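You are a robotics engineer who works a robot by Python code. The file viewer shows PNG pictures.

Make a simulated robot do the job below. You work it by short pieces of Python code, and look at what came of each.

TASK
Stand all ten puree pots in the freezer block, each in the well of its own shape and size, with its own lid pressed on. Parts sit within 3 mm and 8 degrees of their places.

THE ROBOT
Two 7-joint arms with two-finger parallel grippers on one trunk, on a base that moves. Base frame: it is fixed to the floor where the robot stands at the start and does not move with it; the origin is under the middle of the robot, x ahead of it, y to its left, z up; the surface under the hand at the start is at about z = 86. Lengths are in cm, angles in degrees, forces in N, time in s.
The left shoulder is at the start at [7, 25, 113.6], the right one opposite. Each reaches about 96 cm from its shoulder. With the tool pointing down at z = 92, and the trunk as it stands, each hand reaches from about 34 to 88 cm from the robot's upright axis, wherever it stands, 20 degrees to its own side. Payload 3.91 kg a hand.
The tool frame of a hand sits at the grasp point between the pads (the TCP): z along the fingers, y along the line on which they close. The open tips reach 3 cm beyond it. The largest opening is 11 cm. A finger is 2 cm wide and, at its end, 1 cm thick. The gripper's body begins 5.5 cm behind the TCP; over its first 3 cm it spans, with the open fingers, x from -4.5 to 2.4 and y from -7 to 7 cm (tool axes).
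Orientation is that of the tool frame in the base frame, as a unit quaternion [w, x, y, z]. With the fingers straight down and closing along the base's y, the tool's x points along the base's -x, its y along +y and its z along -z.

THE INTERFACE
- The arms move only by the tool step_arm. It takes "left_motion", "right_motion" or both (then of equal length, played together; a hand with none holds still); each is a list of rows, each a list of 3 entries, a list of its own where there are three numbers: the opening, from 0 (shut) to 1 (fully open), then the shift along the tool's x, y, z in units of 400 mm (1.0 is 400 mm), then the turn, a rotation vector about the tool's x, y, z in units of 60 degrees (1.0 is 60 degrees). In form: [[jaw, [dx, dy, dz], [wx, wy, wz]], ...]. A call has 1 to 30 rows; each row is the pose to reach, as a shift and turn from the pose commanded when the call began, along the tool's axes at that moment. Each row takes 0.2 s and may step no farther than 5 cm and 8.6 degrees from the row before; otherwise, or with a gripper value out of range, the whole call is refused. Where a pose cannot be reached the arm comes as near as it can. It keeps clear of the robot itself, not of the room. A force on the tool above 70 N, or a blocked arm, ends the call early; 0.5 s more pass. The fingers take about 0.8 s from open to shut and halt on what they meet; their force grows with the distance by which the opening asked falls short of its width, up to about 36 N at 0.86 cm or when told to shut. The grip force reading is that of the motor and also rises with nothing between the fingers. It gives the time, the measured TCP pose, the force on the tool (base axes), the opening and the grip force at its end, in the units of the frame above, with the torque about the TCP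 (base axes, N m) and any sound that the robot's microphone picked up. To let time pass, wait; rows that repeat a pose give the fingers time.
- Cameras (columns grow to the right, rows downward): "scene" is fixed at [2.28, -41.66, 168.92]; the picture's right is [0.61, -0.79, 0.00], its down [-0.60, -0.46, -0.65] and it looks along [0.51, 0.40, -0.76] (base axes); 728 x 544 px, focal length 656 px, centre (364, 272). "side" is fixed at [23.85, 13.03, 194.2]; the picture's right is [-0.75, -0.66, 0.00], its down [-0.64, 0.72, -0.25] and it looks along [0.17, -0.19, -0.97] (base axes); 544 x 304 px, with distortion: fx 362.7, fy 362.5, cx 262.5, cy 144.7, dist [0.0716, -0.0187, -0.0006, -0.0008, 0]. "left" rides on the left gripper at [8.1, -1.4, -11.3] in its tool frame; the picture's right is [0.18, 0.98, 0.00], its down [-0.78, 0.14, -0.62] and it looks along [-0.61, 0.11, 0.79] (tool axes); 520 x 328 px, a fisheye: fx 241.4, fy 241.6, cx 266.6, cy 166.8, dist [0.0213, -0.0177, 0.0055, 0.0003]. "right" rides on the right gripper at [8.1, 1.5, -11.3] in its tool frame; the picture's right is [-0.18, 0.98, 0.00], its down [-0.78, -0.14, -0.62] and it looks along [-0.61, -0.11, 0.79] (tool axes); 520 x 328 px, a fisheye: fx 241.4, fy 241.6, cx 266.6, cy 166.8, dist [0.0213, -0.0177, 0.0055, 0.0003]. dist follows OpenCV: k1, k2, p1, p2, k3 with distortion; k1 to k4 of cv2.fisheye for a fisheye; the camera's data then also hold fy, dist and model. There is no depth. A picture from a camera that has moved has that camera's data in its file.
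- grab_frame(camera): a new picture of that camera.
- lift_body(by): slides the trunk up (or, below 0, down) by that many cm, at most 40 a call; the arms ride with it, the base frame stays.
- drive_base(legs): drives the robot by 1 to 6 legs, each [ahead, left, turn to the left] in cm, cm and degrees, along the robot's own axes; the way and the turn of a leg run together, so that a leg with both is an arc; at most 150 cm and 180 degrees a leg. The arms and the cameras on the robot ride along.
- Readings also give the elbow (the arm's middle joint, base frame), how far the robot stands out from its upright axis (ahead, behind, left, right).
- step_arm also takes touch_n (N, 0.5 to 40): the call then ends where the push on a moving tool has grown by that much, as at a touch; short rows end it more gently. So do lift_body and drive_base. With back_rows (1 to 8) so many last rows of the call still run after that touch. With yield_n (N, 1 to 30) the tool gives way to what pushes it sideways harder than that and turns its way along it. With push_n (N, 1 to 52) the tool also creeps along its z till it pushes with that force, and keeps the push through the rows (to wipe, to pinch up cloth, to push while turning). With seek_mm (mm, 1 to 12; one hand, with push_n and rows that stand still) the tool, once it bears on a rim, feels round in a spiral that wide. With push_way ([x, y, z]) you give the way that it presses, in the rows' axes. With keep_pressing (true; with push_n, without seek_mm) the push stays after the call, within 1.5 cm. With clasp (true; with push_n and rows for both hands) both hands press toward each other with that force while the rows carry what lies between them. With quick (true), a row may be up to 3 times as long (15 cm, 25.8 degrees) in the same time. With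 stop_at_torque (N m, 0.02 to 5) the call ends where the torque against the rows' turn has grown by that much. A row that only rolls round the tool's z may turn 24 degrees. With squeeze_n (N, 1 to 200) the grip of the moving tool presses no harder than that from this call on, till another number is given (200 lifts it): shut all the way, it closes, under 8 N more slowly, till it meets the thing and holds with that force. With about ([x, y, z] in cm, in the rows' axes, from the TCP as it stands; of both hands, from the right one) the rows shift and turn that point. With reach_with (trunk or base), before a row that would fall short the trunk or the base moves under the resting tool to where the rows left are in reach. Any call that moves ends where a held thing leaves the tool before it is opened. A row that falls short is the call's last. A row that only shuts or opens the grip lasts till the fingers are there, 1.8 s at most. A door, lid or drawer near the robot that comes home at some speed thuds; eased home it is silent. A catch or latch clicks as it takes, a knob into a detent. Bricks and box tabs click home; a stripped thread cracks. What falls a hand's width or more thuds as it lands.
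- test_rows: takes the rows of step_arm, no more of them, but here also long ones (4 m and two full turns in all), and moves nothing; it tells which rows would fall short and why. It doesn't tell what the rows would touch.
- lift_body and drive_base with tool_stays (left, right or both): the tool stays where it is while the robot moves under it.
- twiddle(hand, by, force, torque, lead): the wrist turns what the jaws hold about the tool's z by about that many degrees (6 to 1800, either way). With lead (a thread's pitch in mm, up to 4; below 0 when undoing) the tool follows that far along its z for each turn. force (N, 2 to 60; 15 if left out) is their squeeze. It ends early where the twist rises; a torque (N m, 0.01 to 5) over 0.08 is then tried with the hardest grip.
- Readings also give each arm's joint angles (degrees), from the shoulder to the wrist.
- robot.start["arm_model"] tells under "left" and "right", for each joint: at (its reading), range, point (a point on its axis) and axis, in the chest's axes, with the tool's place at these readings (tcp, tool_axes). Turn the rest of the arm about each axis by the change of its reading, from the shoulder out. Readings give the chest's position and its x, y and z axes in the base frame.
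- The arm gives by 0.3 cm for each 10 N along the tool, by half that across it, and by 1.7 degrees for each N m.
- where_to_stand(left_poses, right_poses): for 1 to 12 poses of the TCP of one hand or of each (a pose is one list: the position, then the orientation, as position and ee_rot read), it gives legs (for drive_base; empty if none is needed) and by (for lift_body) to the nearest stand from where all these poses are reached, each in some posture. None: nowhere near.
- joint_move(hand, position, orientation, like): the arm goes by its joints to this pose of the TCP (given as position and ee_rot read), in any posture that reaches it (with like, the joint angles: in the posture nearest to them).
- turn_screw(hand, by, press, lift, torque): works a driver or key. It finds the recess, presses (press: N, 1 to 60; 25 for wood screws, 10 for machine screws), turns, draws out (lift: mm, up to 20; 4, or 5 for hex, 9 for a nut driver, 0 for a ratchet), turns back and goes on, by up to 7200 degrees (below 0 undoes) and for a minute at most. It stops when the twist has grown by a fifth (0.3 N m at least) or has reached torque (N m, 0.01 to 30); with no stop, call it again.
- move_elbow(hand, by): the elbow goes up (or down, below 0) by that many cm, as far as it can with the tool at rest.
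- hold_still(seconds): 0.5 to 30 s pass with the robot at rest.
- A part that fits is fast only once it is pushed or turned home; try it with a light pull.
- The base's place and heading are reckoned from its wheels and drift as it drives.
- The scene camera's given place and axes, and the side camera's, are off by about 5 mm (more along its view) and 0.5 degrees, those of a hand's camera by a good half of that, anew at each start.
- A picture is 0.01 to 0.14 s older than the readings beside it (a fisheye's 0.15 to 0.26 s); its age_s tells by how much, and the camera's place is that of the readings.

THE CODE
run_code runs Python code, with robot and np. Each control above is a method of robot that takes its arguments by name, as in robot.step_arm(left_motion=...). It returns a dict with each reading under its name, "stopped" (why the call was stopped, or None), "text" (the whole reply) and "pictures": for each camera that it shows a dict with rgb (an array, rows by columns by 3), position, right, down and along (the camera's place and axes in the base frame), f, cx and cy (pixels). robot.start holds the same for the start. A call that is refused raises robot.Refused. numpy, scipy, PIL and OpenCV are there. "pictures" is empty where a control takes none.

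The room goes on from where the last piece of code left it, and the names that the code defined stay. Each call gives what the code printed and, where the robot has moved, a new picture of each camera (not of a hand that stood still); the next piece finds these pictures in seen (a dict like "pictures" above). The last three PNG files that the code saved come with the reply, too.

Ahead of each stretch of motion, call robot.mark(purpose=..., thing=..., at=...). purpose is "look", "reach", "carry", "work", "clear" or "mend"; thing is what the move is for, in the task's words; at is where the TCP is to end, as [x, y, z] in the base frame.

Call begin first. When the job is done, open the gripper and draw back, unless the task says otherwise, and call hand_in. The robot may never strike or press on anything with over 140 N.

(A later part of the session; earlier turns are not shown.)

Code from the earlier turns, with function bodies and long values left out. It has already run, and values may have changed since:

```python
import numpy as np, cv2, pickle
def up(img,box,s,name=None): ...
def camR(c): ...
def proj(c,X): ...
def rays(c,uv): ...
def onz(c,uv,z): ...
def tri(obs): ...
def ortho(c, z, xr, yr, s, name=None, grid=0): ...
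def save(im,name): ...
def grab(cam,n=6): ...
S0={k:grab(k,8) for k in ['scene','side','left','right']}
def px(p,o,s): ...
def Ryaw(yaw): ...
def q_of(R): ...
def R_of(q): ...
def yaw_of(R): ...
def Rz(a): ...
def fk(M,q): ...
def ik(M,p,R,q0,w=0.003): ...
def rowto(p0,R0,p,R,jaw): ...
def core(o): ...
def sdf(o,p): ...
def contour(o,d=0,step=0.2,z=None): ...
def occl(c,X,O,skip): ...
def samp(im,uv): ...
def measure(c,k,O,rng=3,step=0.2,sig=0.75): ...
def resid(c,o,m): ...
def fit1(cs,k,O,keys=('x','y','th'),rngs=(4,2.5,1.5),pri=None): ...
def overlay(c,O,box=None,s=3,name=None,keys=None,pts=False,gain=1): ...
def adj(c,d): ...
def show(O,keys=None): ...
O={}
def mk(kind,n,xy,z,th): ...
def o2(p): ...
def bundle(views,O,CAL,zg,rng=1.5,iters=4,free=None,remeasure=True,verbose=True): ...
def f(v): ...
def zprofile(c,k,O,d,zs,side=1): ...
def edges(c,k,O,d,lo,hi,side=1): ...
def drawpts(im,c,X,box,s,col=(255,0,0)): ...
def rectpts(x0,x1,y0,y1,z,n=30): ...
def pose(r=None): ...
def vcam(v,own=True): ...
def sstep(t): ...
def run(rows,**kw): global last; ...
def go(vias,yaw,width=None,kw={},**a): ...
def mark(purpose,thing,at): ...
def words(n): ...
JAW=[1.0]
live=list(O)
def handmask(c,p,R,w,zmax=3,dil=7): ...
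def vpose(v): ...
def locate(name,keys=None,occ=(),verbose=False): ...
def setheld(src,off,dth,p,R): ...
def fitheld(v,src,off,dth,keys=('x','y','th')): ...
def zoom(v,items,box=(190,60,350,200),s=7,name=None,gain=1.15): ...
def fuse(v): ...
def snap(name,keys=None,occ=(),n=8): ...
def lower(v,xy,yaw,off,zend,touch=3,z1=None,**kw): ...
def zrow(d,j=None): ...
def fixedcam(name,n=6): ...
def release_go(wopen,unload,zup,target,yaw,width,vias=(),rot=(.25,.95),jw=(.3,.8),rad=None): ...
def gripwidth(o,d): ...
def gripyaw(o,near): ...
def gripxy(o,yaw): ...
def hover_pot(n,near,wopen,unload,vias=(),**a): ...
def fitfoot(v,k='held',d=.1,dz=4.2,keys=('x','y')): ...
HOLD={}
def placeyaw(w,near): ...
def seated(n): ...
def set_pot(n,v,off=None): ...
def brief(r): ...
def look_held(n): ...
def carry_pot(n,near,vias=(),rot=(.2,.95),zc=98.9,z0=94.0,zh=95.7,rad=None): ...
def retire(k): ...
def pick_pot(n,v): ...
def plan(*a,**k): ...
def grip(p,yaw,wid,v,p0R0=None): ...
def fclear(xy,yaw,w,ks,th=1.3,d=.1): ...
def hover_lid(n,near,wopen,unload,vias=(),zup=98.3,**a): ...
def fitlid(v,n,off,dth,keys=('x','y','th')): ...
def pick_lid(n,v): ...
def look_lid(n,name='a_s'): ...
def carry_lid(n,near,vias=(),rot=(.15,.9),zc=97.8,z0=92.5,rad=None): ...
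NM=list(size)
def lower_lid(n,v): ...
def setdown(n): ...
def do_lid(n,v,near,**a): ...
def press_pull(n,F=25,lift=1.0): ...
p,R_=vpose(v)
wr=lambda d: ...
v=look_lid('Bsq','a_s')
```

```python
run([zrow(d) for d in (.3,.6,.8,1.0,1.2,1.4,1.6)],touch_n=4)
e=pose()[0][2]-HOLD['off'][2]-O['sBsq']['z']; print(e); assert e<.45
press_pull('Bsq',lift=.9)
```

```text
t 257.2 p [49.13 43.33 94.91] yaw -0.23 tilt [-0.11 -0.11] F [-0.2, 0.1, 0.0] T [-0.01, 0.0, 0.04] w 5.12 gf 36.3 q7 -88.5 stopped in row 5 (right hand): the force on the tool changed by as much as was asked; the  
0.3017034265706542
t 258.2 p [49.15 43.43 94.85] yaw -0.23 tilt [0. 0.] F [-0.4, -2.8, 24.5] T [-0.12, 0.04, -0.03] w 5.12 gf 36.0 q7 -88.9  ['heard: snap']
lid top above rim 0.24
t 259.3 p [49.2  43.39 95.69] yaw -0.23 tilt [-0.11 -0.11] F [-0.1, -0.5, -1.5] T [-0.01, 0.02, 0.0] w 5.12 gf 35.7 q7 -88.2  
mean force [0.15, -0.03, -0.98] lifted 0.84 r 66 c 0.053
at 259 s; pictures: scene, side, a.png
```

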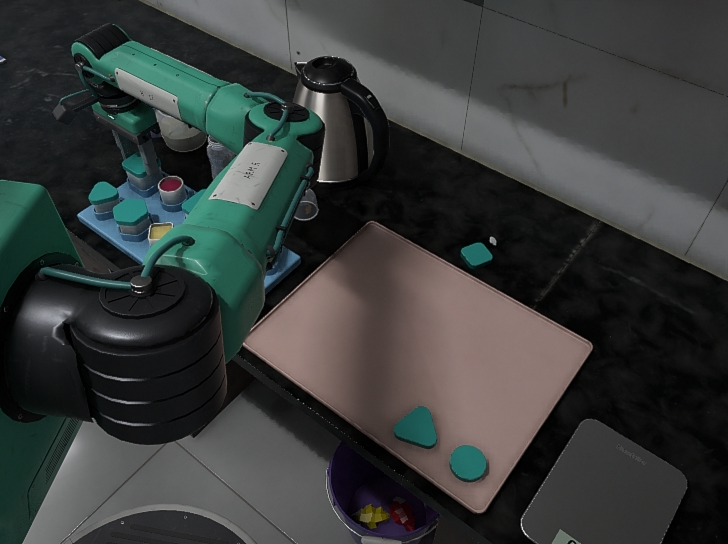

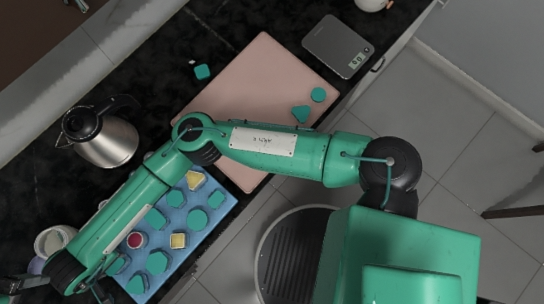

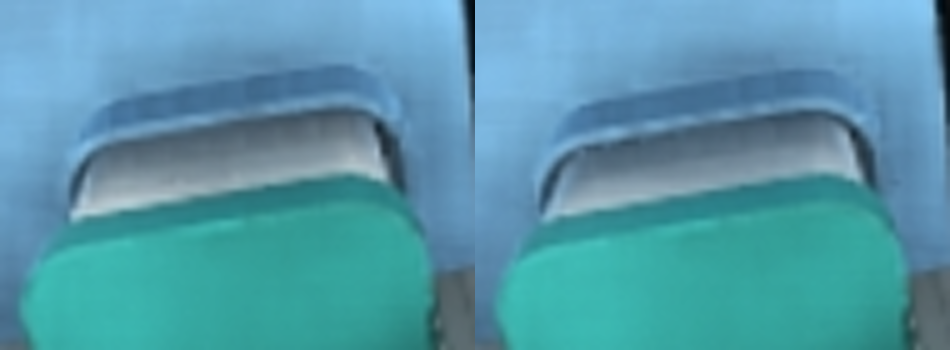

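```python
setdown('Bsq')
v=hover_lid('Btri',-12,6.0,0,zup=97.5,vias=[[43.5,3,97.3]],rad=[(1.3,4),(5,5),(8,3)])
```

```text
u_sBsq n 15 err 0.19 vis-read [-0.05 -0.11  0.  ] yaw -0.14 tilt [-0.2  -0.22] cal [ 0.19  0.06 -0.11  0.01  0.12 -0.03]
lid 119 0.19 off [-0.06  0.04  2.17] dth 0.11
wBsq     x=49.21 y=43.35 z=89.64 th=-0.84 a=2.69 r=1.05
held     x=49.19 y=43.36 z=93.52 th=-0.03 a=2.58 r=1.00
sBsq     x=49.19 y=43.29 z=92.43 th=-0.18 a=2.21 r=0.59
correction [0.03 0.01 0.  ]
t 260.2 p [49.14 43.27 94.9 ] yaw -0.23 tilt [-0.11 -0.11] F [-0.4, -0.1, -0.9] T [0.02, 0.0, 0.0] w 5.12 gf 35.7 q7 -88.4  
lid top above seated rim 0.29
finger room (0.74, 'lScirc')
t 266.1 p [ 39.45 -23.07  91.66] yaw -11.82 tilt [-0.08  0.35] F [-0.2, 0.1, -0.2] T [0.01, -0.03, 0.0] w 6.9 gf 0.0 q7 -103.3  
h_lBtri n 2 err 0.35 vis-read [-0.02 -0.07 -0.04] yaw -11.88 tilt [-0.06  0.35] cal [ 0.19  0.06 -0.11  0.01  0.12 -0.03]
lBtri    x=39.37 y=-22.87 z=87.38 th=-42.22 a=2.26 r=1.25
at 266 s; pictures: scene, right, side, a.png
```

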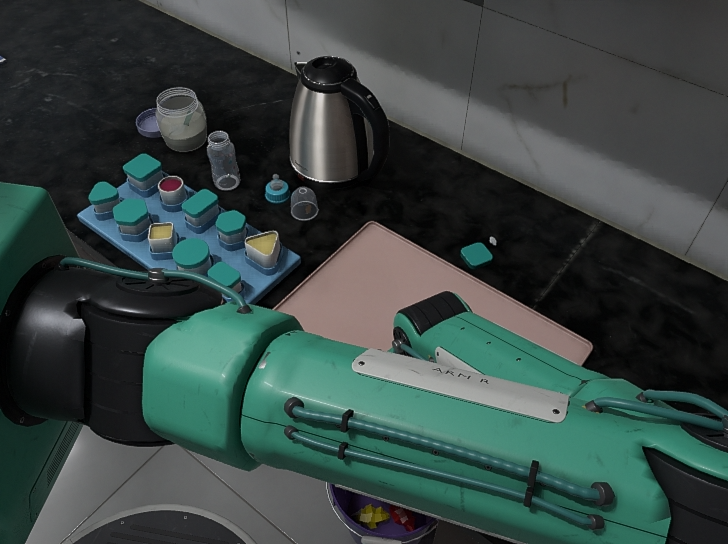

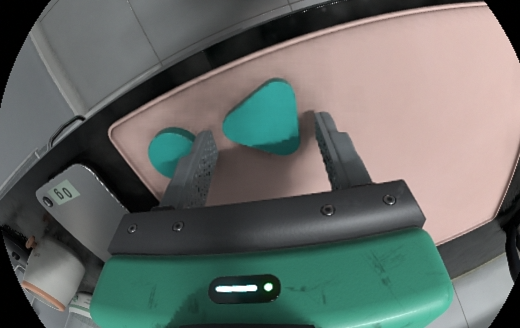

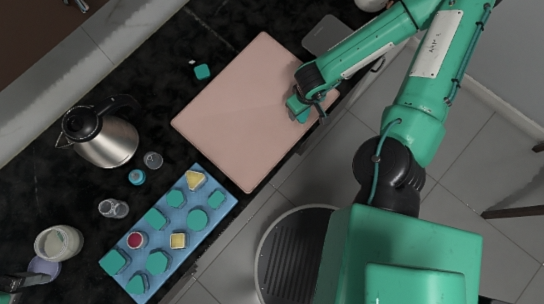

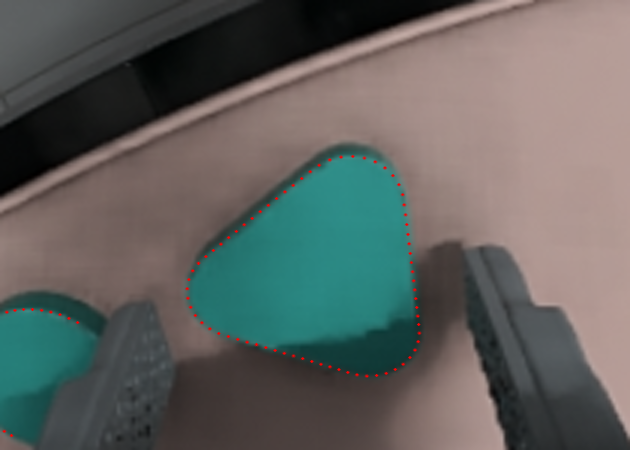

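```python
do_lid('Btri',v,-30,vias=[[46.5,2,97.7]],z0=92.3)
```

```text
t 268.0 p [ 39.18 -23.44  89.64] yaw -12.52 tilt [0.13 0.1 ] F [-0.2, 0.5, -0.1] T [-0.02, 0.02, -0.01] w 5.5 gf 36.3 q7 -100.8  
expected width 5.53
g_lBtri n 1 err 0.35 vis-read [ 0.04  0.03 -0.01] yaw -12.49 tilt [0.08 0.15] cal [ 0.19  0.06 -0.11  0.01  0.11 -0.03]
move error [-0.02  0.01 -0.03] off by map [-0.02  0.51  2.22]
lid 133 0.37 off [-0.04  0.53  2.22] dth 0.24
t 271.5 p [48.29 13.34 96.02] yaw -30.49 tilt [ 0.05 -0.25] F [0.6, 0.6, -0.5] T [-0.01, 0.02, 0.01] w 5.5 gf 35.4 q7 -52.3  
a_sBtri n 6 err 0.20 vis-read [ 0.04 -0.    0.07] yaw -30.52 tilt [ 0.15 -0.28] cal [ 0.19  0.06 -0.11  0.01  0.11 -0.03]
lid 118 0.34 off [-0.07  0.49  2.22] dth 0.50
wBtri    x=48.76 y=13.82 z=89.64 th=179.05 a=2.39 r=1.39
held     x=48.72 y=13.75 z=93.85 th=-60.03 a=2.26 r=1.25
sBtri    x=48.77 y=13.77 z=92.44 th=179.12 a=1.90 r=0.88
t 273.3 p [48.4  13.41 94.92] yaw -31.32 tilt [-0.3  0.2] F [-0.7, -0.5, -0.1] T [-0.01, -0.02, 0.01] w 5.5 gf 36.1 q7 -52.1 stopped in row 7 (right hand): the force on the tool changed by as much as was asked; the  
lid top above rim 0.26
t 274.3 p [48.38 13.38 94.77] yaw -31.21 tilt [0.06 0.22] F [-2.5, -3.4, 27.0] T [-0.06, -0.01, -0.01] w 5.5 gf 35.9 q7 -52.4  ['heard: snap']
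lid top above rim 0.11
t 275.4 p [48.43 13.43 95.87] yaw -31.32 tilt [-0.27  0.31] F [0.7, -0.5, -0.6] T [0.01, 0.04, 0.01] w 5.5 gf 35.6 q7 -52.0  
mean force [-0.05, -0.04, -0.39] lifted 1.10 r 43 c 0.041
at 275 s; pictures: scene, right, side, b.png, a.png
```

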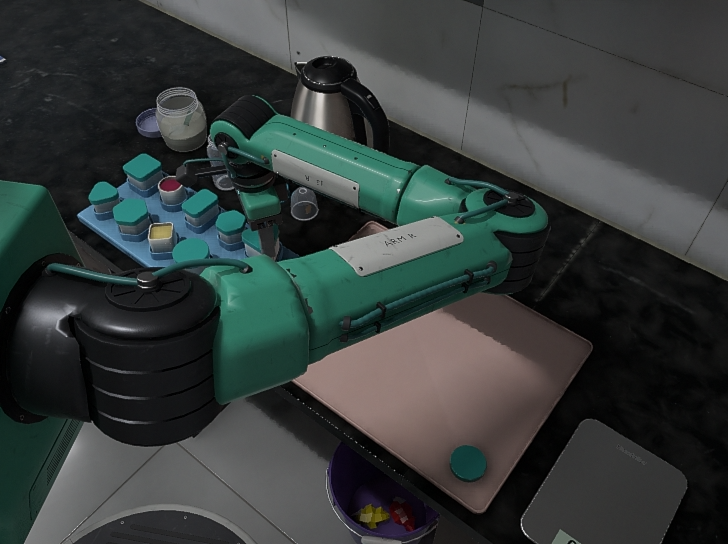

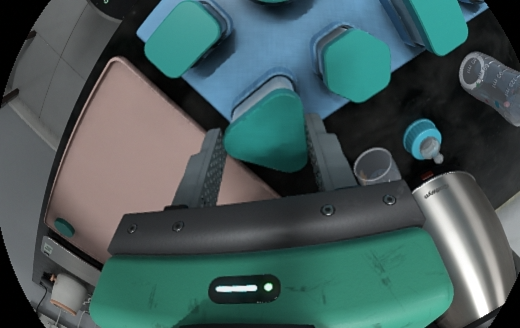

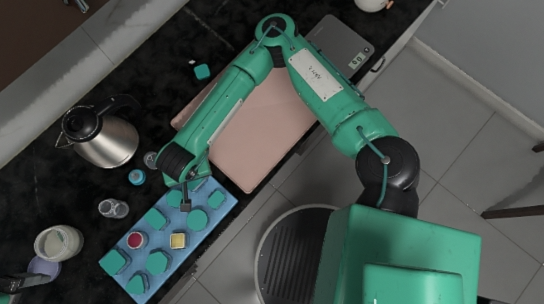

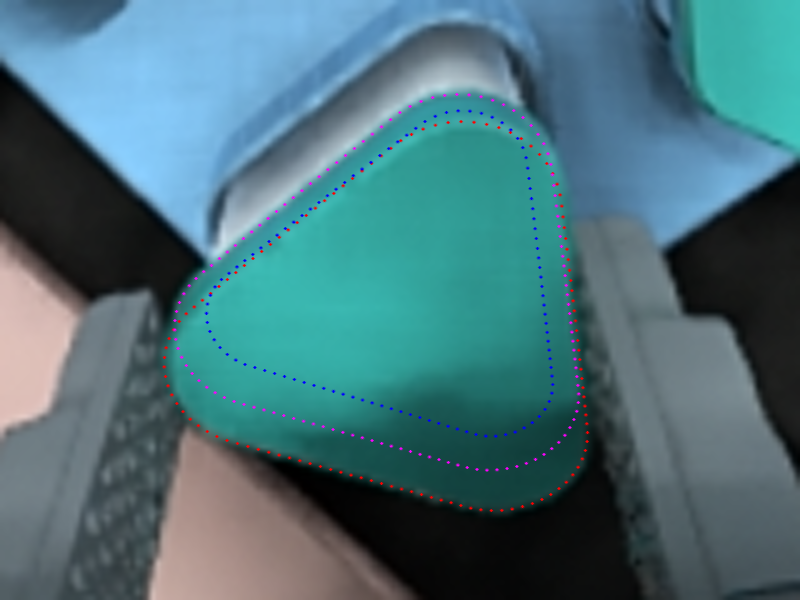

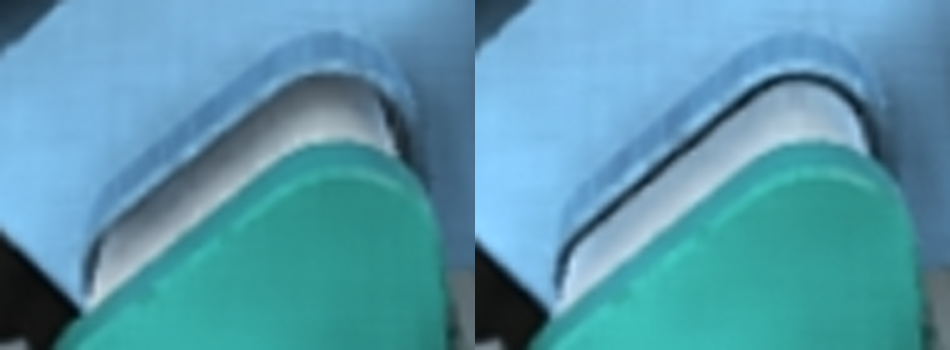

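```python
HOLD['up']+=.04
setdown('Btri')
v=hover_lid('Scirc',-35,6.3,0,zup=97.3,vias=[[46,3,97.0]],rad=[(1.3,4),(5,5),(8,3)])
```

```text
u_sBtri n 6 err 0.19 vis-read [ 0.   -0.06  0.11] yaw -31.33 tilt [-0.25  0.13] cal [ 0.19  0.06 -0.11  0.01  0.11 -0.03]
lid 122 0.35 off [-0.06  0.5   2.22] dth 0.46
wBtri    x=48.76 y=13.82 z=89.64 th=179.03 a=2.39 r=1.38
held     x=48.80 y=13.78 z=93.74 th=-60.87 a=2.26 r=1.25
sBtri    x=48.77 y=13.77 z=92.43 th=179.12 a=1.90 r=0.88
correction [-0.03  0.04  0.  ]
t 276.5 p [48.56 13.47 94.74] yaw -31.32 tilt [-0.14 -0.08] F [0.2, -1.9, 2.8] T [-0.02, -0.07, 0.01] w 5.5 gf 35.8 q7 -52.1  
lid top above seated rim 0.08
finger room (30.83, 'lSsq')
t 280.3 p [ 39.11 -31.1   91.82] yaw -34.91 tilt [0. 0.] F [0.2, 0.1, -0.7] T [-0.04, 0.06, 0.02] w 5.99 gf 0.1 q7 -97.0  
h_lScirc n 2 err 0.21 vis-read [-0.02  0.01  0.03] yaw -34.86 tilt [0.04 0.01] cal [ 0.19  0.06 -0.11  0.01  0.12 -0.03]
lScirc   x=39.27 y=-31.06 z=87.38 th=0.00 a=2.38 r=0.42
at 280 s; pictures: scene, right, side, a.png
```

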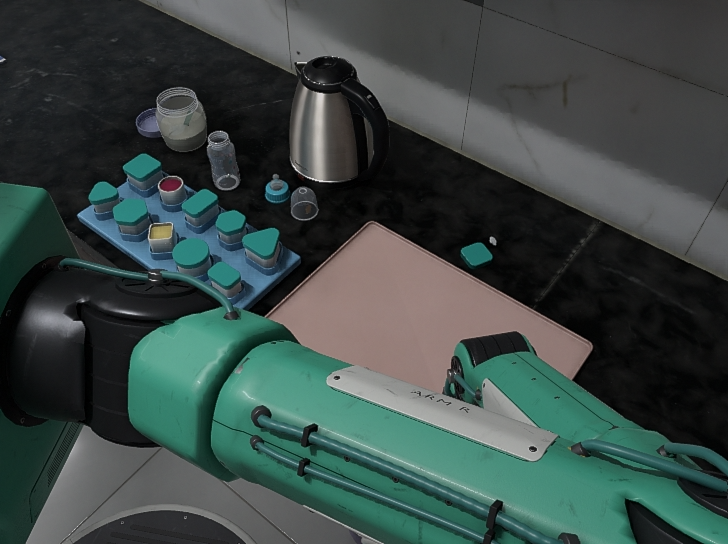

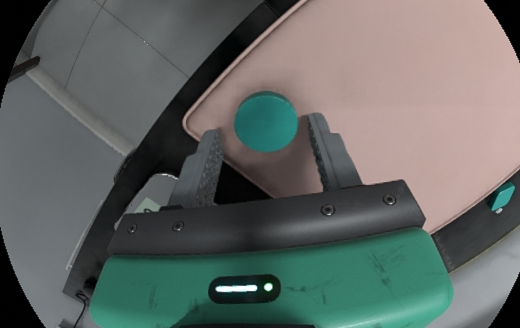

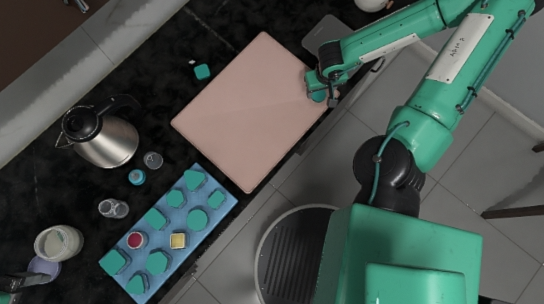

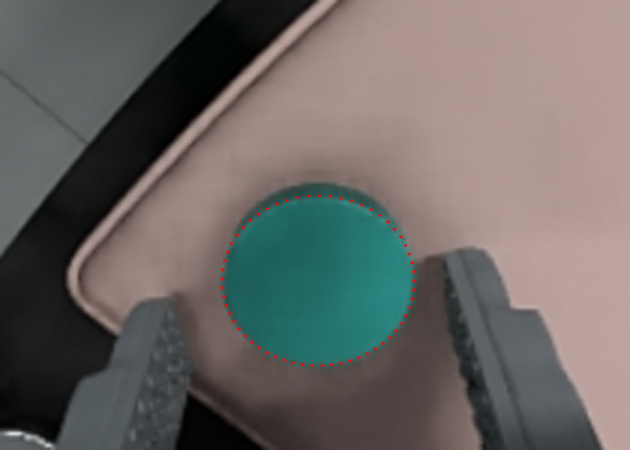

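```python
do_lid('Scirc',v,-48,vias=[[46,2,97.7]],z0=92.3)
```

```text
t 282.3 p [ 39.46 -30.92  89.42] yaw -34.91 tilt [-0.22  0.07] F [0.6, 0.4, -0.1] T [0.01, -0.01, 0.03] w 4.71 gf 36.0 q7 -95.0  
expected width 4.77
g_lScirc n 1 err 0.19 vis-read [ 0.01 -0.    0.02] yaw -34.90 tilt [-0.2   0.06] cal [ 0.19  0.06 -0.11  0.01  0.12 -0.03]
move error [ 0.22  0.08 -0.21] off by map [ 0.12 -0.17  2.04]
lid 96 0.18 off [0.12 0.04 2.04] dth 0.00
t 287.4 p [49.33 35.69 96.12] yaw -48.01 tilt [0.41 0.07] F [-0.2, 0.7, -0.8] T [0.01, 0.01, 0.03] w 4.71 gf 35.7 q7 -35.6  
a_sScirc n 8 err 0.19 vis-read [-0.12 -0.03  0.06] yaw -48.08 tilt [ 0.32 -0.03] cal [ 0.19  0.06 -0.11  0.01  0.11 -0.02]
lid 94 0.36 off [0.11 0.04 2.04] dth 0.00
wScirc   x=49.09 y=35.96 z=89.64 th=-0.70 a=2.48 r=0.42
held     x=49.24 y=35.81 z=94.15 th=-13.22 a=2.38 r=0.42
sScirc   x=49.13 y=35.90 z=92.43 th=-0.70 a=2.02 r=0.00
t 288.8 p [49.21 35.76 95.34] yaw -47.90 tilt [-0.37  0.29] F [-1.3, 0.8, 0.3] T [0.05, 0.01, -0.03] w 4.71 gf 36.2 q7 -36.0 stopped in row 4 (right hand): the force on the tool changed by as much as was asked; the  
lid top above rim 0.87
Traceback (most recent call last):
  File "code82", line 2, in <module>
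    do_lid('Scirc',v,-48,vias=[[46,2,97.7]],z0=92.3)
    ~~~~~~^^^^^^^^^^^^^^^^^^^^^^^^^^^^^^^^^^^^^^^^^^
  File "code69", line 5, in do_lid
    lower_lid(n,v); press_pull(n)
    ~~~~~~~~~^^^^^
AssertionError
at 289 s; pictures: scene, right, side, b.png
```

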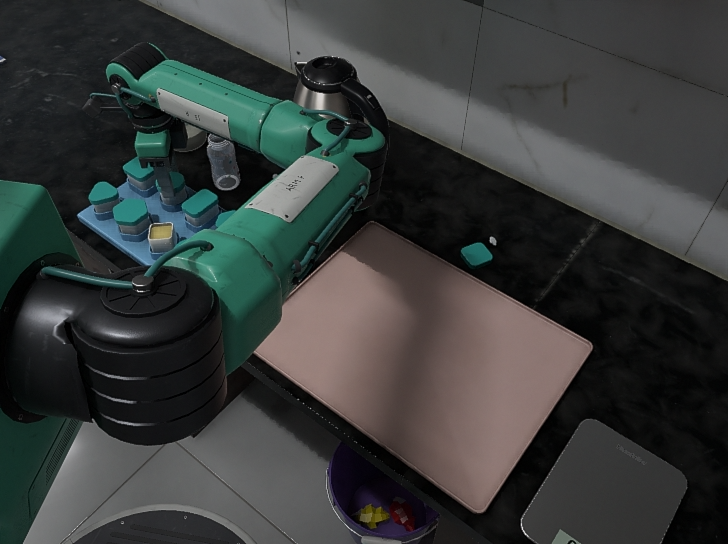

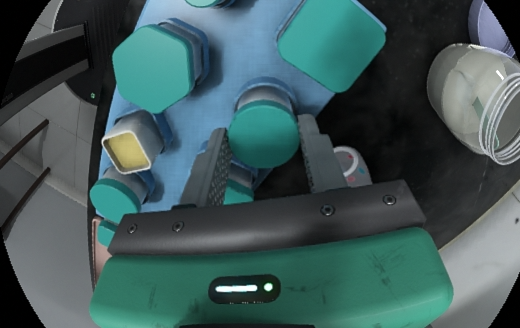

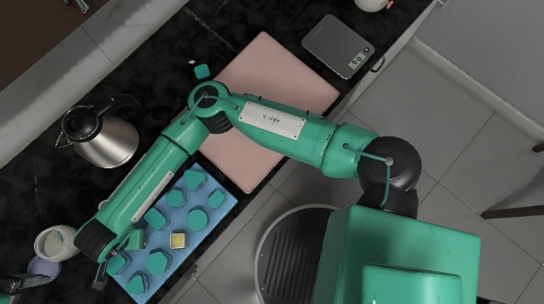

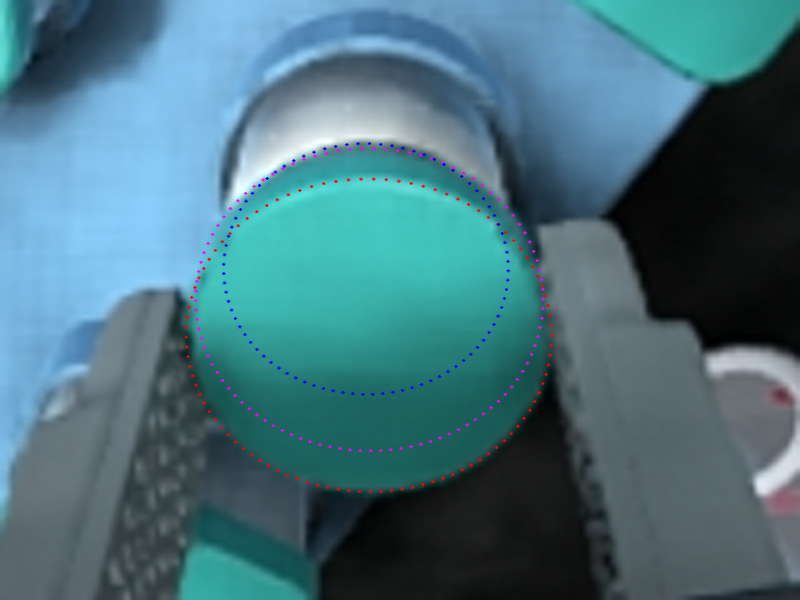

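```python
v=look_lid('Scirc','t_s'); print(vpose(v)[0])
```

```text
t_sScirc n 8 err 0.19 vis-read [-0.02 -0.02 -0.07] yaw -47.98 tilt [-0.38  0.2 ] cal [ 0.19  0.06 -0.12  0.01  0.11 -0.02]
lid 93 0.2 off [0.11 0.03 2.04] dth 0.00
wScirc   x=49.09 y=35.96 z=89.64 th=-0.70 a=2.48 r=0.42
held     x=49.14 y=35.84 z=93.24 th=-13.12 a=2.38 r=0.42
sScirc   x=49.13 y=35.90 z=92.43 th=-0.70 a=2.02 r=0.00
[49.1993575  35.73459057 95.28132038]
at 289 s; pictures: a.png
```

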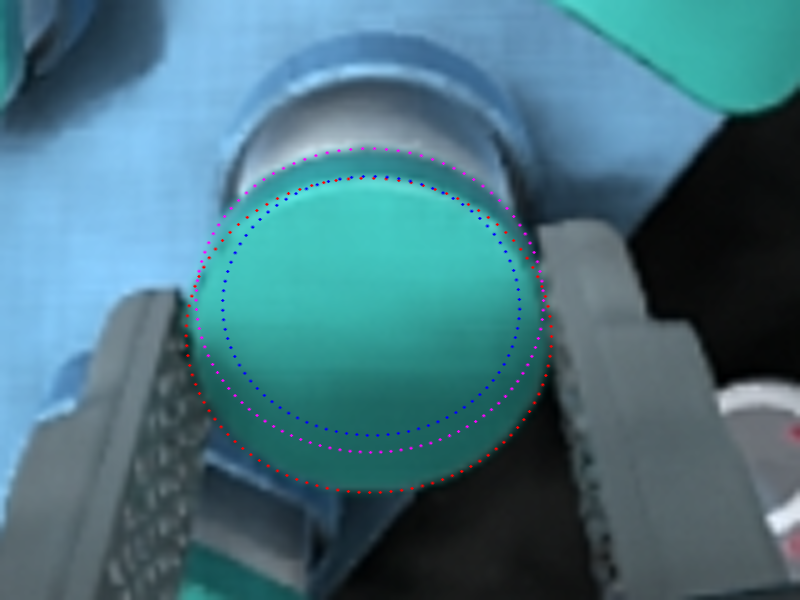

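```python
p,R_=vpose(v)
run([wr([-.05,.1,-d]) for d in (.05,.25,.45,.65,.85,1.05,1.2)],touch_n=5)
e=pose()[0][2]-HOLD['off'][2]-O['sScirc']['z']; print(e); assert e<.45
press_pull('Scirc',lift=1.0)
```

```text
t 290.6 p [49.16 35.92 94.74] yaw -47.90 tilt [-0.09 -0.21] F [-0.3, 1.3, 1.1] T [0.0, 0.01, -0.02] w 4.71 gf 36.1 q7 -36.0 stopped in row 6 (right hand): the force on the tool changed by as much as was asked; the  
0.27076511554452054
t 291.6 p [49.06 35.82 94.57] yaw -47.90 tilt [0.09 0.21] F [-0.5, -1.7, 24.8] T [-0.04, 0.07, 0.08] w 4.69 gf 35.7 q7 -36.6  ['heard: snap']
lid top above rim 0.10
t 292.7 p [49.32 35.99 95.73] yaw -48.01 tilt [-0.2  -0.16] F [0.3, -0.8, -0.6] T [-0.01, 0.03, -0.01] w 4.72 gf 36.1 q7 -36.0  
mean force [-0.38, -0.18, -0.54] lifted 1.16 r 59 c 0.045
at 293 s; pictures: scene, right, side, a.png
```

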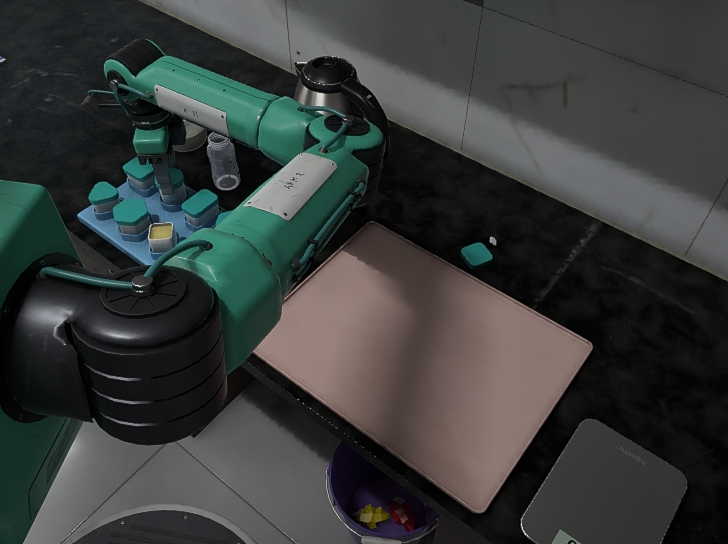

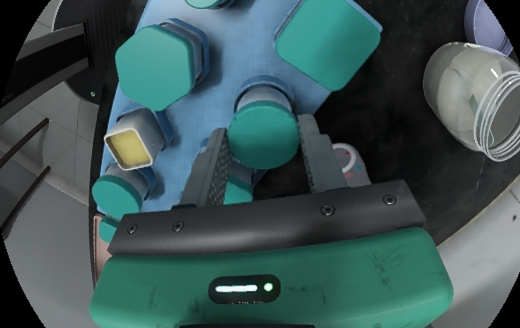

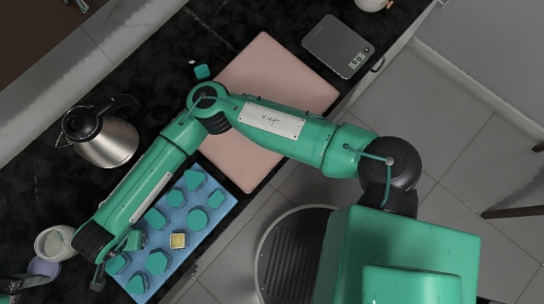

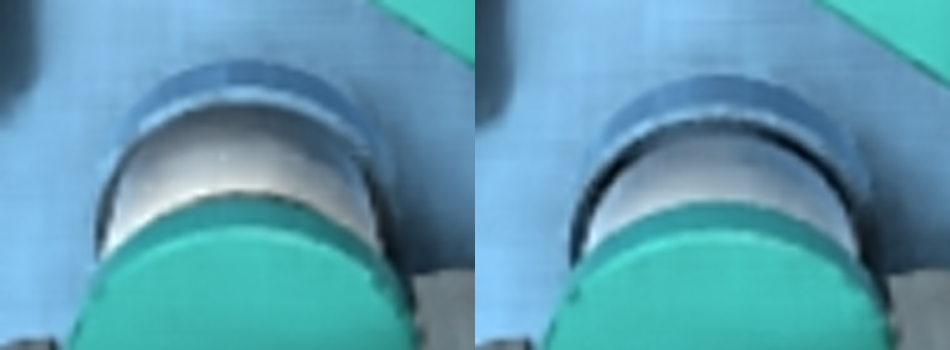

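```python
setdown('Scirc')
v=hover_lid('Ssq',-27,5.6,0,zup=97.4,vias=[[50.5,12,97.2]],rad=[(1.3,4),(8,8),(8,3)])
```

```text
u_sScirc n 8 err 0.18 vis-read [-0.04 -0.11  0.04] yaw -48.05 tilt [-0.19 -0.27] cal [ 0.19  0.06 -0.11  0.01  0.11 -0.02]
lid 94 0.37 off [0.04 0.04 2.04] dth 0.00
wScirc   x=49.10 y=35.97 z=89.64 th=-0.70 a=2.49 r=0.42
held     x=49.24 y=35.91 z=93.76 th=-13.19 a=2.38 r=0.42
sScirc   x=49.13 y=35.90 z=92.43 th=-0.70 a=2.02 r=0.00
correction [-0.14  0.07  0.  ]
t 293.6 p [49.17 36.05 94.55] yaw -47.90 tilt [-0.05 -0.1 ] F [0.0, -0.4, 2.0] T [0.02, -0.04, -0.02] w 4.72 gf 35.4 q7 -36.1  
lid top above seated rim 0.08
t 298.9 p [ 71.84 -12.7   91.22] yaw -27.07 tilt [-0.31  0.19] F [-0.5, -0.8, 0.1] T [0.01, 0.01, 0.02] w 5.62 gf 0.0 q7 -108.3  
h_lSsq n 1 err 0.20 vis-read [ 0.1  -0.11  0.05] yaw -27.10 tilt [-0.2   0.01] cal [ 0.19  0.06 -0.12  0.01  0.11 -0.02]
lSsq     x=72.12 y=-12.75 z=87.00 th=-26.80 a=2.20 r=0.99
at 299 s; pictures: scene, right, side, a.png
```

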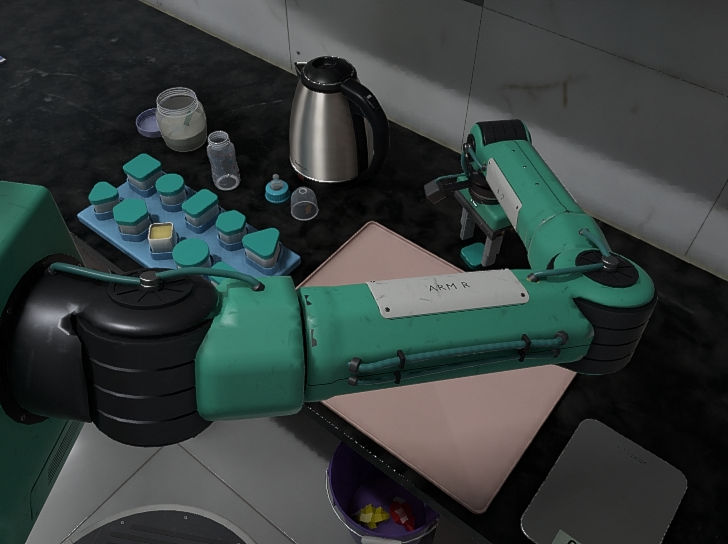

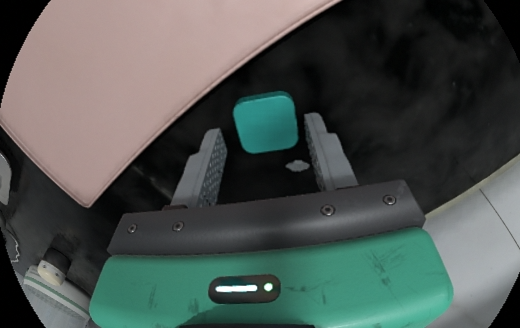

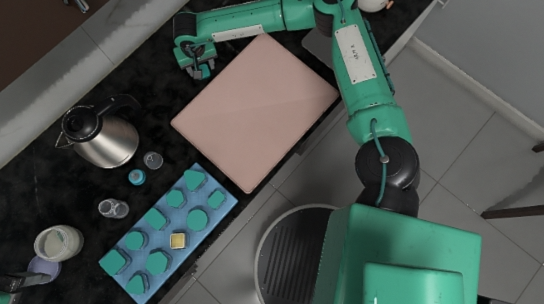

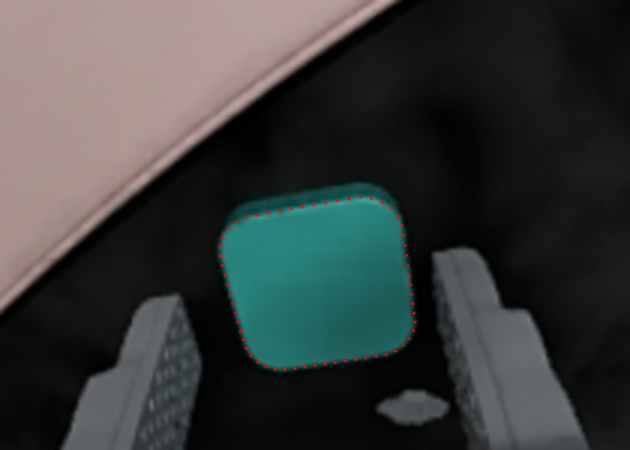

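```python
do_lid('Ssq',v,-45,vias=[[57,6,97.7]],z0=92.0)
```

```text
t 300.9 p [ 72.1  -12.86  89.19] yaw -26.60 tilt [0.03 0.11] F [0.3, -0.6, 0.3] T [-0.02, 0.01, 0.01] w 4.3 gf 36.0 q7 -109.3  
expected width 4.41
g_lSsq n 0 err 0.00 vis-read [ 0. -0.  0.] yaw -26.62 tilt [0.03 0.16] cal [ 0.19  0.06 -0.12  0.01  0.11 -0.02]
move error [ 0.05 -0.02 -0.05] off by map [0.05 0.02 2.19]
lid 48 0.18 off [-0.02  0.03  2.19] dth -0.45
t 305.3 p [40.38 28.54 96.35] yaw -46.16 tilt [-0.21  0.09] F [0.3, 0.4, 0.3] T [0.02, 0.03, 0.0] w 4.3 gf 36.3 q7 -22.9  
a_sSsq n 6 err 0.20 vis-read [-0.    0.06 -0.03] yaw -46.09 tilt [-0.19  0.09] cal [ 0.19  0.06 -0.12  0.01  0.11 -0.02]
lid 88 0.54 off [-0.04  0.04  2.19] dth -0.17
wSsq     x=40.42 y=28.71 z=89.64 th=44.23 a=2.28 r=1.07
held     x=40.43 y=28.67 z=94.10 th=-46.26 a=2.20 r=0.99
sSsq     x=40.48 y=28.64 z=92.44 th=43.91 a=1.81 r=0.61
t 306.7 p [40.55 28.55 95.47] yaw -46.05 tilt [ 0.57 -0.12] F [0.5, 1.0, 0.4] T [0.0, 0.0, 0.0] w 4.3 gf 36.3 q7 -22.9 stopped in row 4 (right hand): the force on the tool changed by as much as was asked; the  
lid top above rim 0.84
Traceback (most recent call last):
  File "code86", line 2, in <module>
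    do_lid('Ssq',v,-45,vias=[[57,6,97.7]],z0=92.0)
    ~~~~~~^^^^^^^^^^^^^^^^^^^^^^^^^^^^^^^^^^^^^^^^
  File "code69", line 5, in do_lid
    lower_lid(n,v); press_pull(n)
    ~~~~~~~~~^^^^^
AssertionError
at 307 s; pictures: scene, right, side, b.png
```

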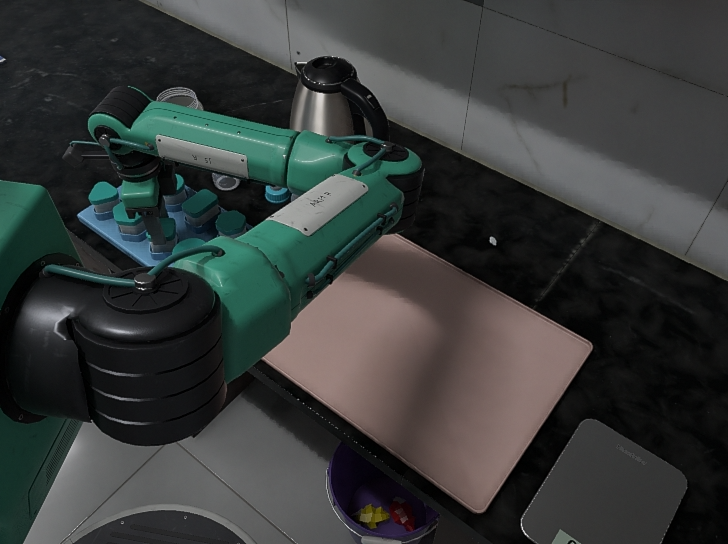

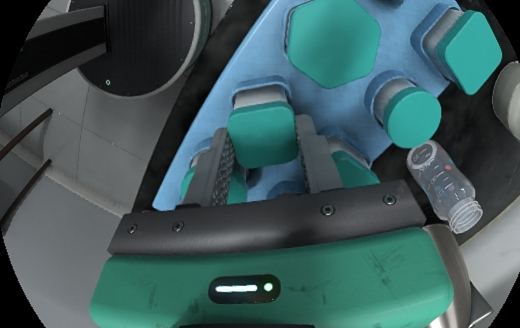

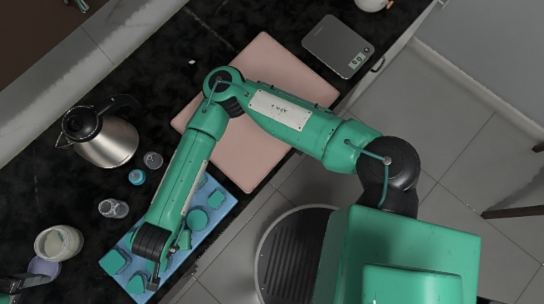

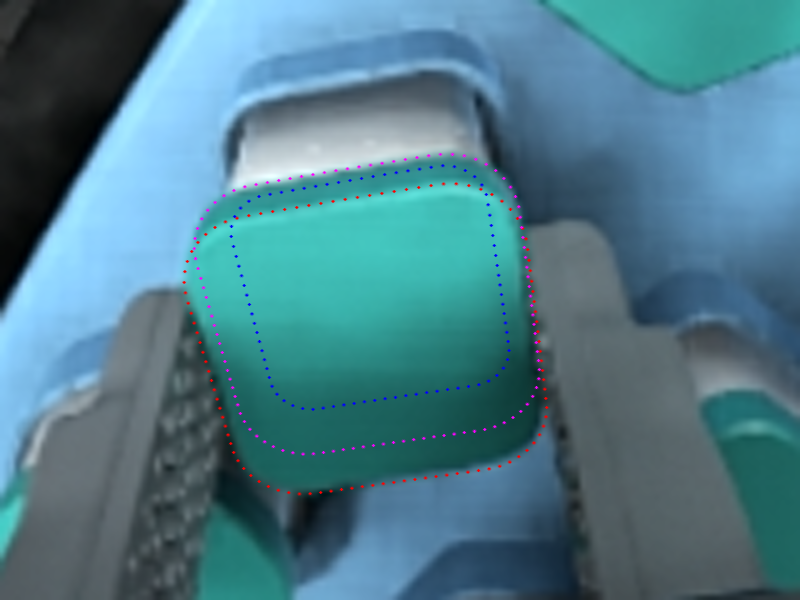

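```python
O['lSsq']['a']=2.17
v=look_lid('Ssq','t_s'); print(vpose(v)[0])
```

```text
t_sSsq n 6 err 0.19 vis-read [ 0.05 -0.03 -0.  ] yaw -46.11 tilt [ 0.55 -0.11] cal [ 0.19  0.06 -0.12  0.01  0.11 -0.03]
lid 88 0.37 off [-0.05  0.04  2.2 ] dth -0.01
wSsq     x=40.41 y=28.71 z=89.63 th=44.22 a=2.28 r=1.07
held     x=40.64 y=28.51 z=93.18 th=-46.12 a=2.20 r=0.99
sSsq     x=40.48 y=28.64 z=92.43 th=43.91 a=1.81 r=0.61
[40.56009017 28.51798771 95.37829106]
at 307 s; pictures: a.png
```

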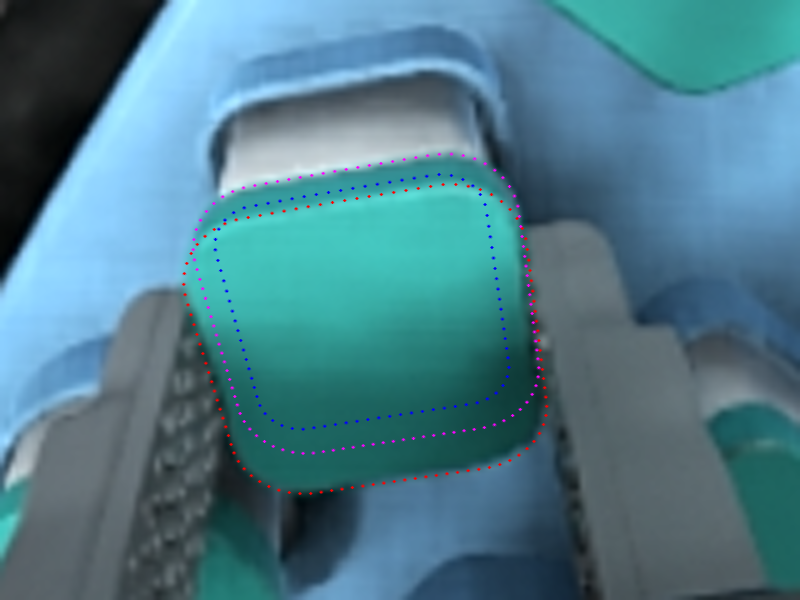

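```python
p,R_=vpose(v)
run([wr([-.16,.14,-d]) for d in (0,.2,.4,.6,.8,1.0,1.15)],touch_n=5)
e=pose()[0][2]-HOLD['off'][2]-O['sSsq']['z']; print(e); assert e<.45
press_pull('Ssq',lift=1.0)
```

```text
t 308.4 p [40.36 28.64 94.97] yaw -46.05 tilt [ 0.42 -0.18] F [0.0, 0.3, 1.8] T [0.0, 0.01, 0.0] w 4.3 gf 36.3 q7 -22.8 stopped in row 6 (right hand): the force on the tool changed by as much as was asked; the  
0.34112963211543956
t 309.3 p [40.33 28.67 94.79] yaw -45.90 tilt [0.41 0.08] F [-0.8, -1.7, 26.1] T [-0.08, 0.11, -0.02] w 4.3 gf 36.0 q7 -23.2  ['heard: snap']
lid top above rim 0.16
t 310.4 p [40.42 28.81 95.84] yaw -46.16 tilt [ 0.21 -0.09] F [0.3, 0.1, -0.7] T [-0.04, -0.01, -0.01] w 4.3 gf 36.1 q7 -22.8  
mean force [-0.37, -0.17, -0.25] lifted 1.05 r 49 c 0.047
at 310 s; pictures: scene, right, side, a.png
```

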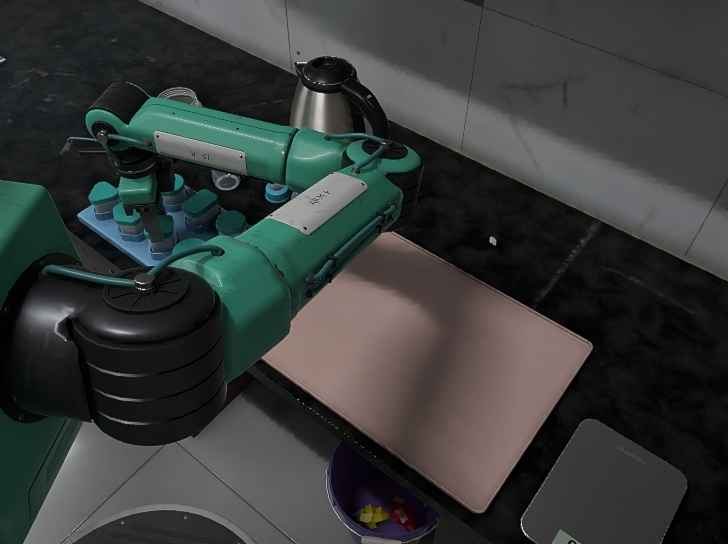

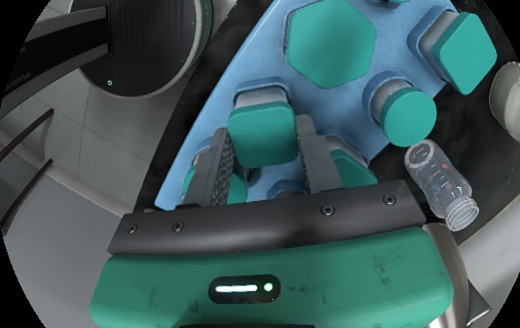

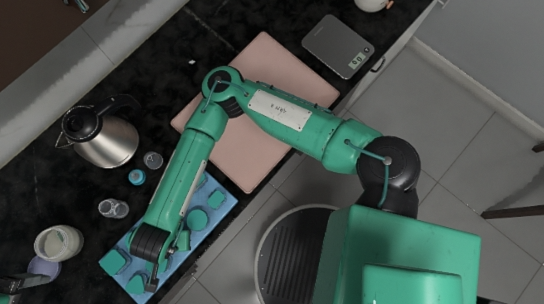

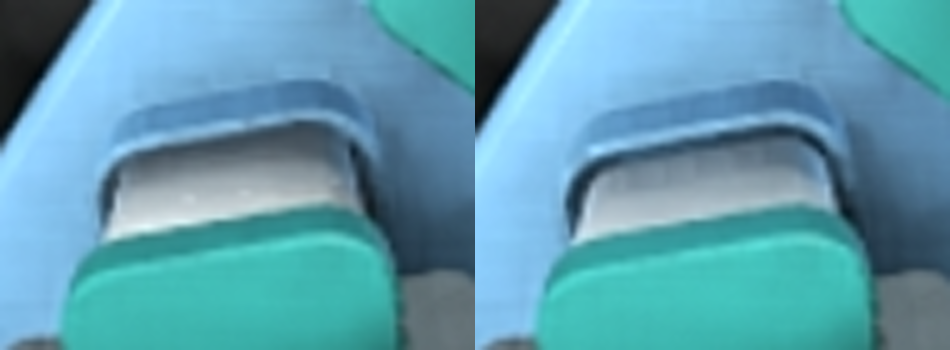

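```python
setdown('Ssq')
tgt=[52,3,106]; mark('clear','small square lid',tgt)
p,_=pose(); JAW[0]=5.2/11
rows,Q=plan([[p[0],p[1],99],tgt],20,11,rad=[(2.5,5)],rot=(.25,1),jw=(.35,.8))
rows=[[5.2/11,[0,0,0],[0,0,0]]]+rows
assert 'every row is in reach' in robot.test_rows(right_motion=rows)['text']
run(rows)
v=locate('end'); cs=fixedcam('scene'); cd=fixedcam('side')
Ol={k:O[k] for k in live}
for n in NM:
    T={k:dict(o) for k,o in Ol.items()}; T['c'+n].update({a:O['l'+n][a] for a in 'abr'})
    e=fit1([vcam(v),cs,cd],'c'+n,T,keys=('x','y','z','th'),rngs=(2,1.5)); c,w=T['c'+n],O['w'+n]
    print('%-6s'%n,e,'dx %.2f dy %.2f  top above well rim %.2f  turn %.1f'%(c['x']-w['x'],c['y']-w['y'],c['z']-w['z'],c['th']-w['th']))
overlay(cs,Ol,(70,130,320,340),5,'a.png',keys=[k for k in live if k[0]=='c'],gain=1.25)
overlay(vcam(v),Ol,(280,0,520,190),5,'b.png',keys=[k for k in live if k[0]=='c'])
save(np.hstack([up(S0['scene']['rgb'],(110,40,420,260),2.4),up(cs['rgb'],(110,40,420,260),2.4)]),'c.png')
```

```text
u_sSsq n 6 err 0.19 vis-read [ 0.01 -0.08  0.02] yaw -46.17 tilt [ 0.25 -0.19] cal [ 0.19  0.06 -0.11  0.01  0.11 -0.03]
lid 88 0.38 off [-0.04  0.04  2.2 ] dth 0.14
wSsq     x=40.41 y=28.71 z=89.63 th=44.20 a=2.29 r=1.07
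held     x=40.52 y=28.72 z=93.76 th=-46.04 a=2.20 r=0.99
sSsq     x=40.48 y=28.64 z=92.43 th=43.91 a=1.81 r=0.61
correction [-0.12  0.    0.  ]
t 311.3 p [40.43 28.65 94.91] yaw -46.01 tilt [ 0.21 -0.09] F [-0.9, 0.3, 0.3] T [0.0, -0.01, -0.01] w 4.3 gf 36.1 q7 -23.0  
lid top above seated rim 0.28
t 315.5 p [ 51.76   2.96 105.98] yaw 20.04 tilt [-0.02  0.11] F [-0.3, 0.5, 0.1] T [-0.03, 0.01, -0.02] w 10.83 gf 0.2 q7 -113.5  
end n 14 err 0.18 vis-read [0.07 0.03 0.04] yaw 19.91 tilt [0.06 0.16] cal [ 0.19  0.06 -0.11  0.01  0.11 -0.02]
Bsq    (240, 0.18) dx -0.06 dy -0.10  top above well rim 3.12  turn 0.8
Ssq    (207, 0.37) dx -0.02 dy -0.01  top above well rim 3.05  turn -0.2
Bcirc  (233, 0.34) dx -0.05 dy 0.08  top above well rim 2.99  turn 0.0
Scirc  (209, 0.19) dx -0.07 dy -0.04  top above well rim 3.10  turn 0.0
Brect  (223, 0.18) dx -0.03 dy -0.11  top above well rim 3.09  turn 0.2
Srect  (92, 0.8) dx -0.07 dy 0.04  top above well rim 2.96  turn -1.1
Bhex   (184, 0.19) dx -0.05 dy -0.01  top above well rim 3.09  turn 0.2
Shex   (200, 0.34) dx 0.00 dy -0.08  top above well rim 3.06  turn -0.0
Btri   (238, 0.19) dx 0.02 dy 0.08  top above well rim 3.06  turn -0.1
Stri   (134, 0.34) dx -0.09 dy -0.22  top above well rim 3.16  turn -0.2
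at 316 s; pictures: scene, right, side, a.png, b.png, c.png
```

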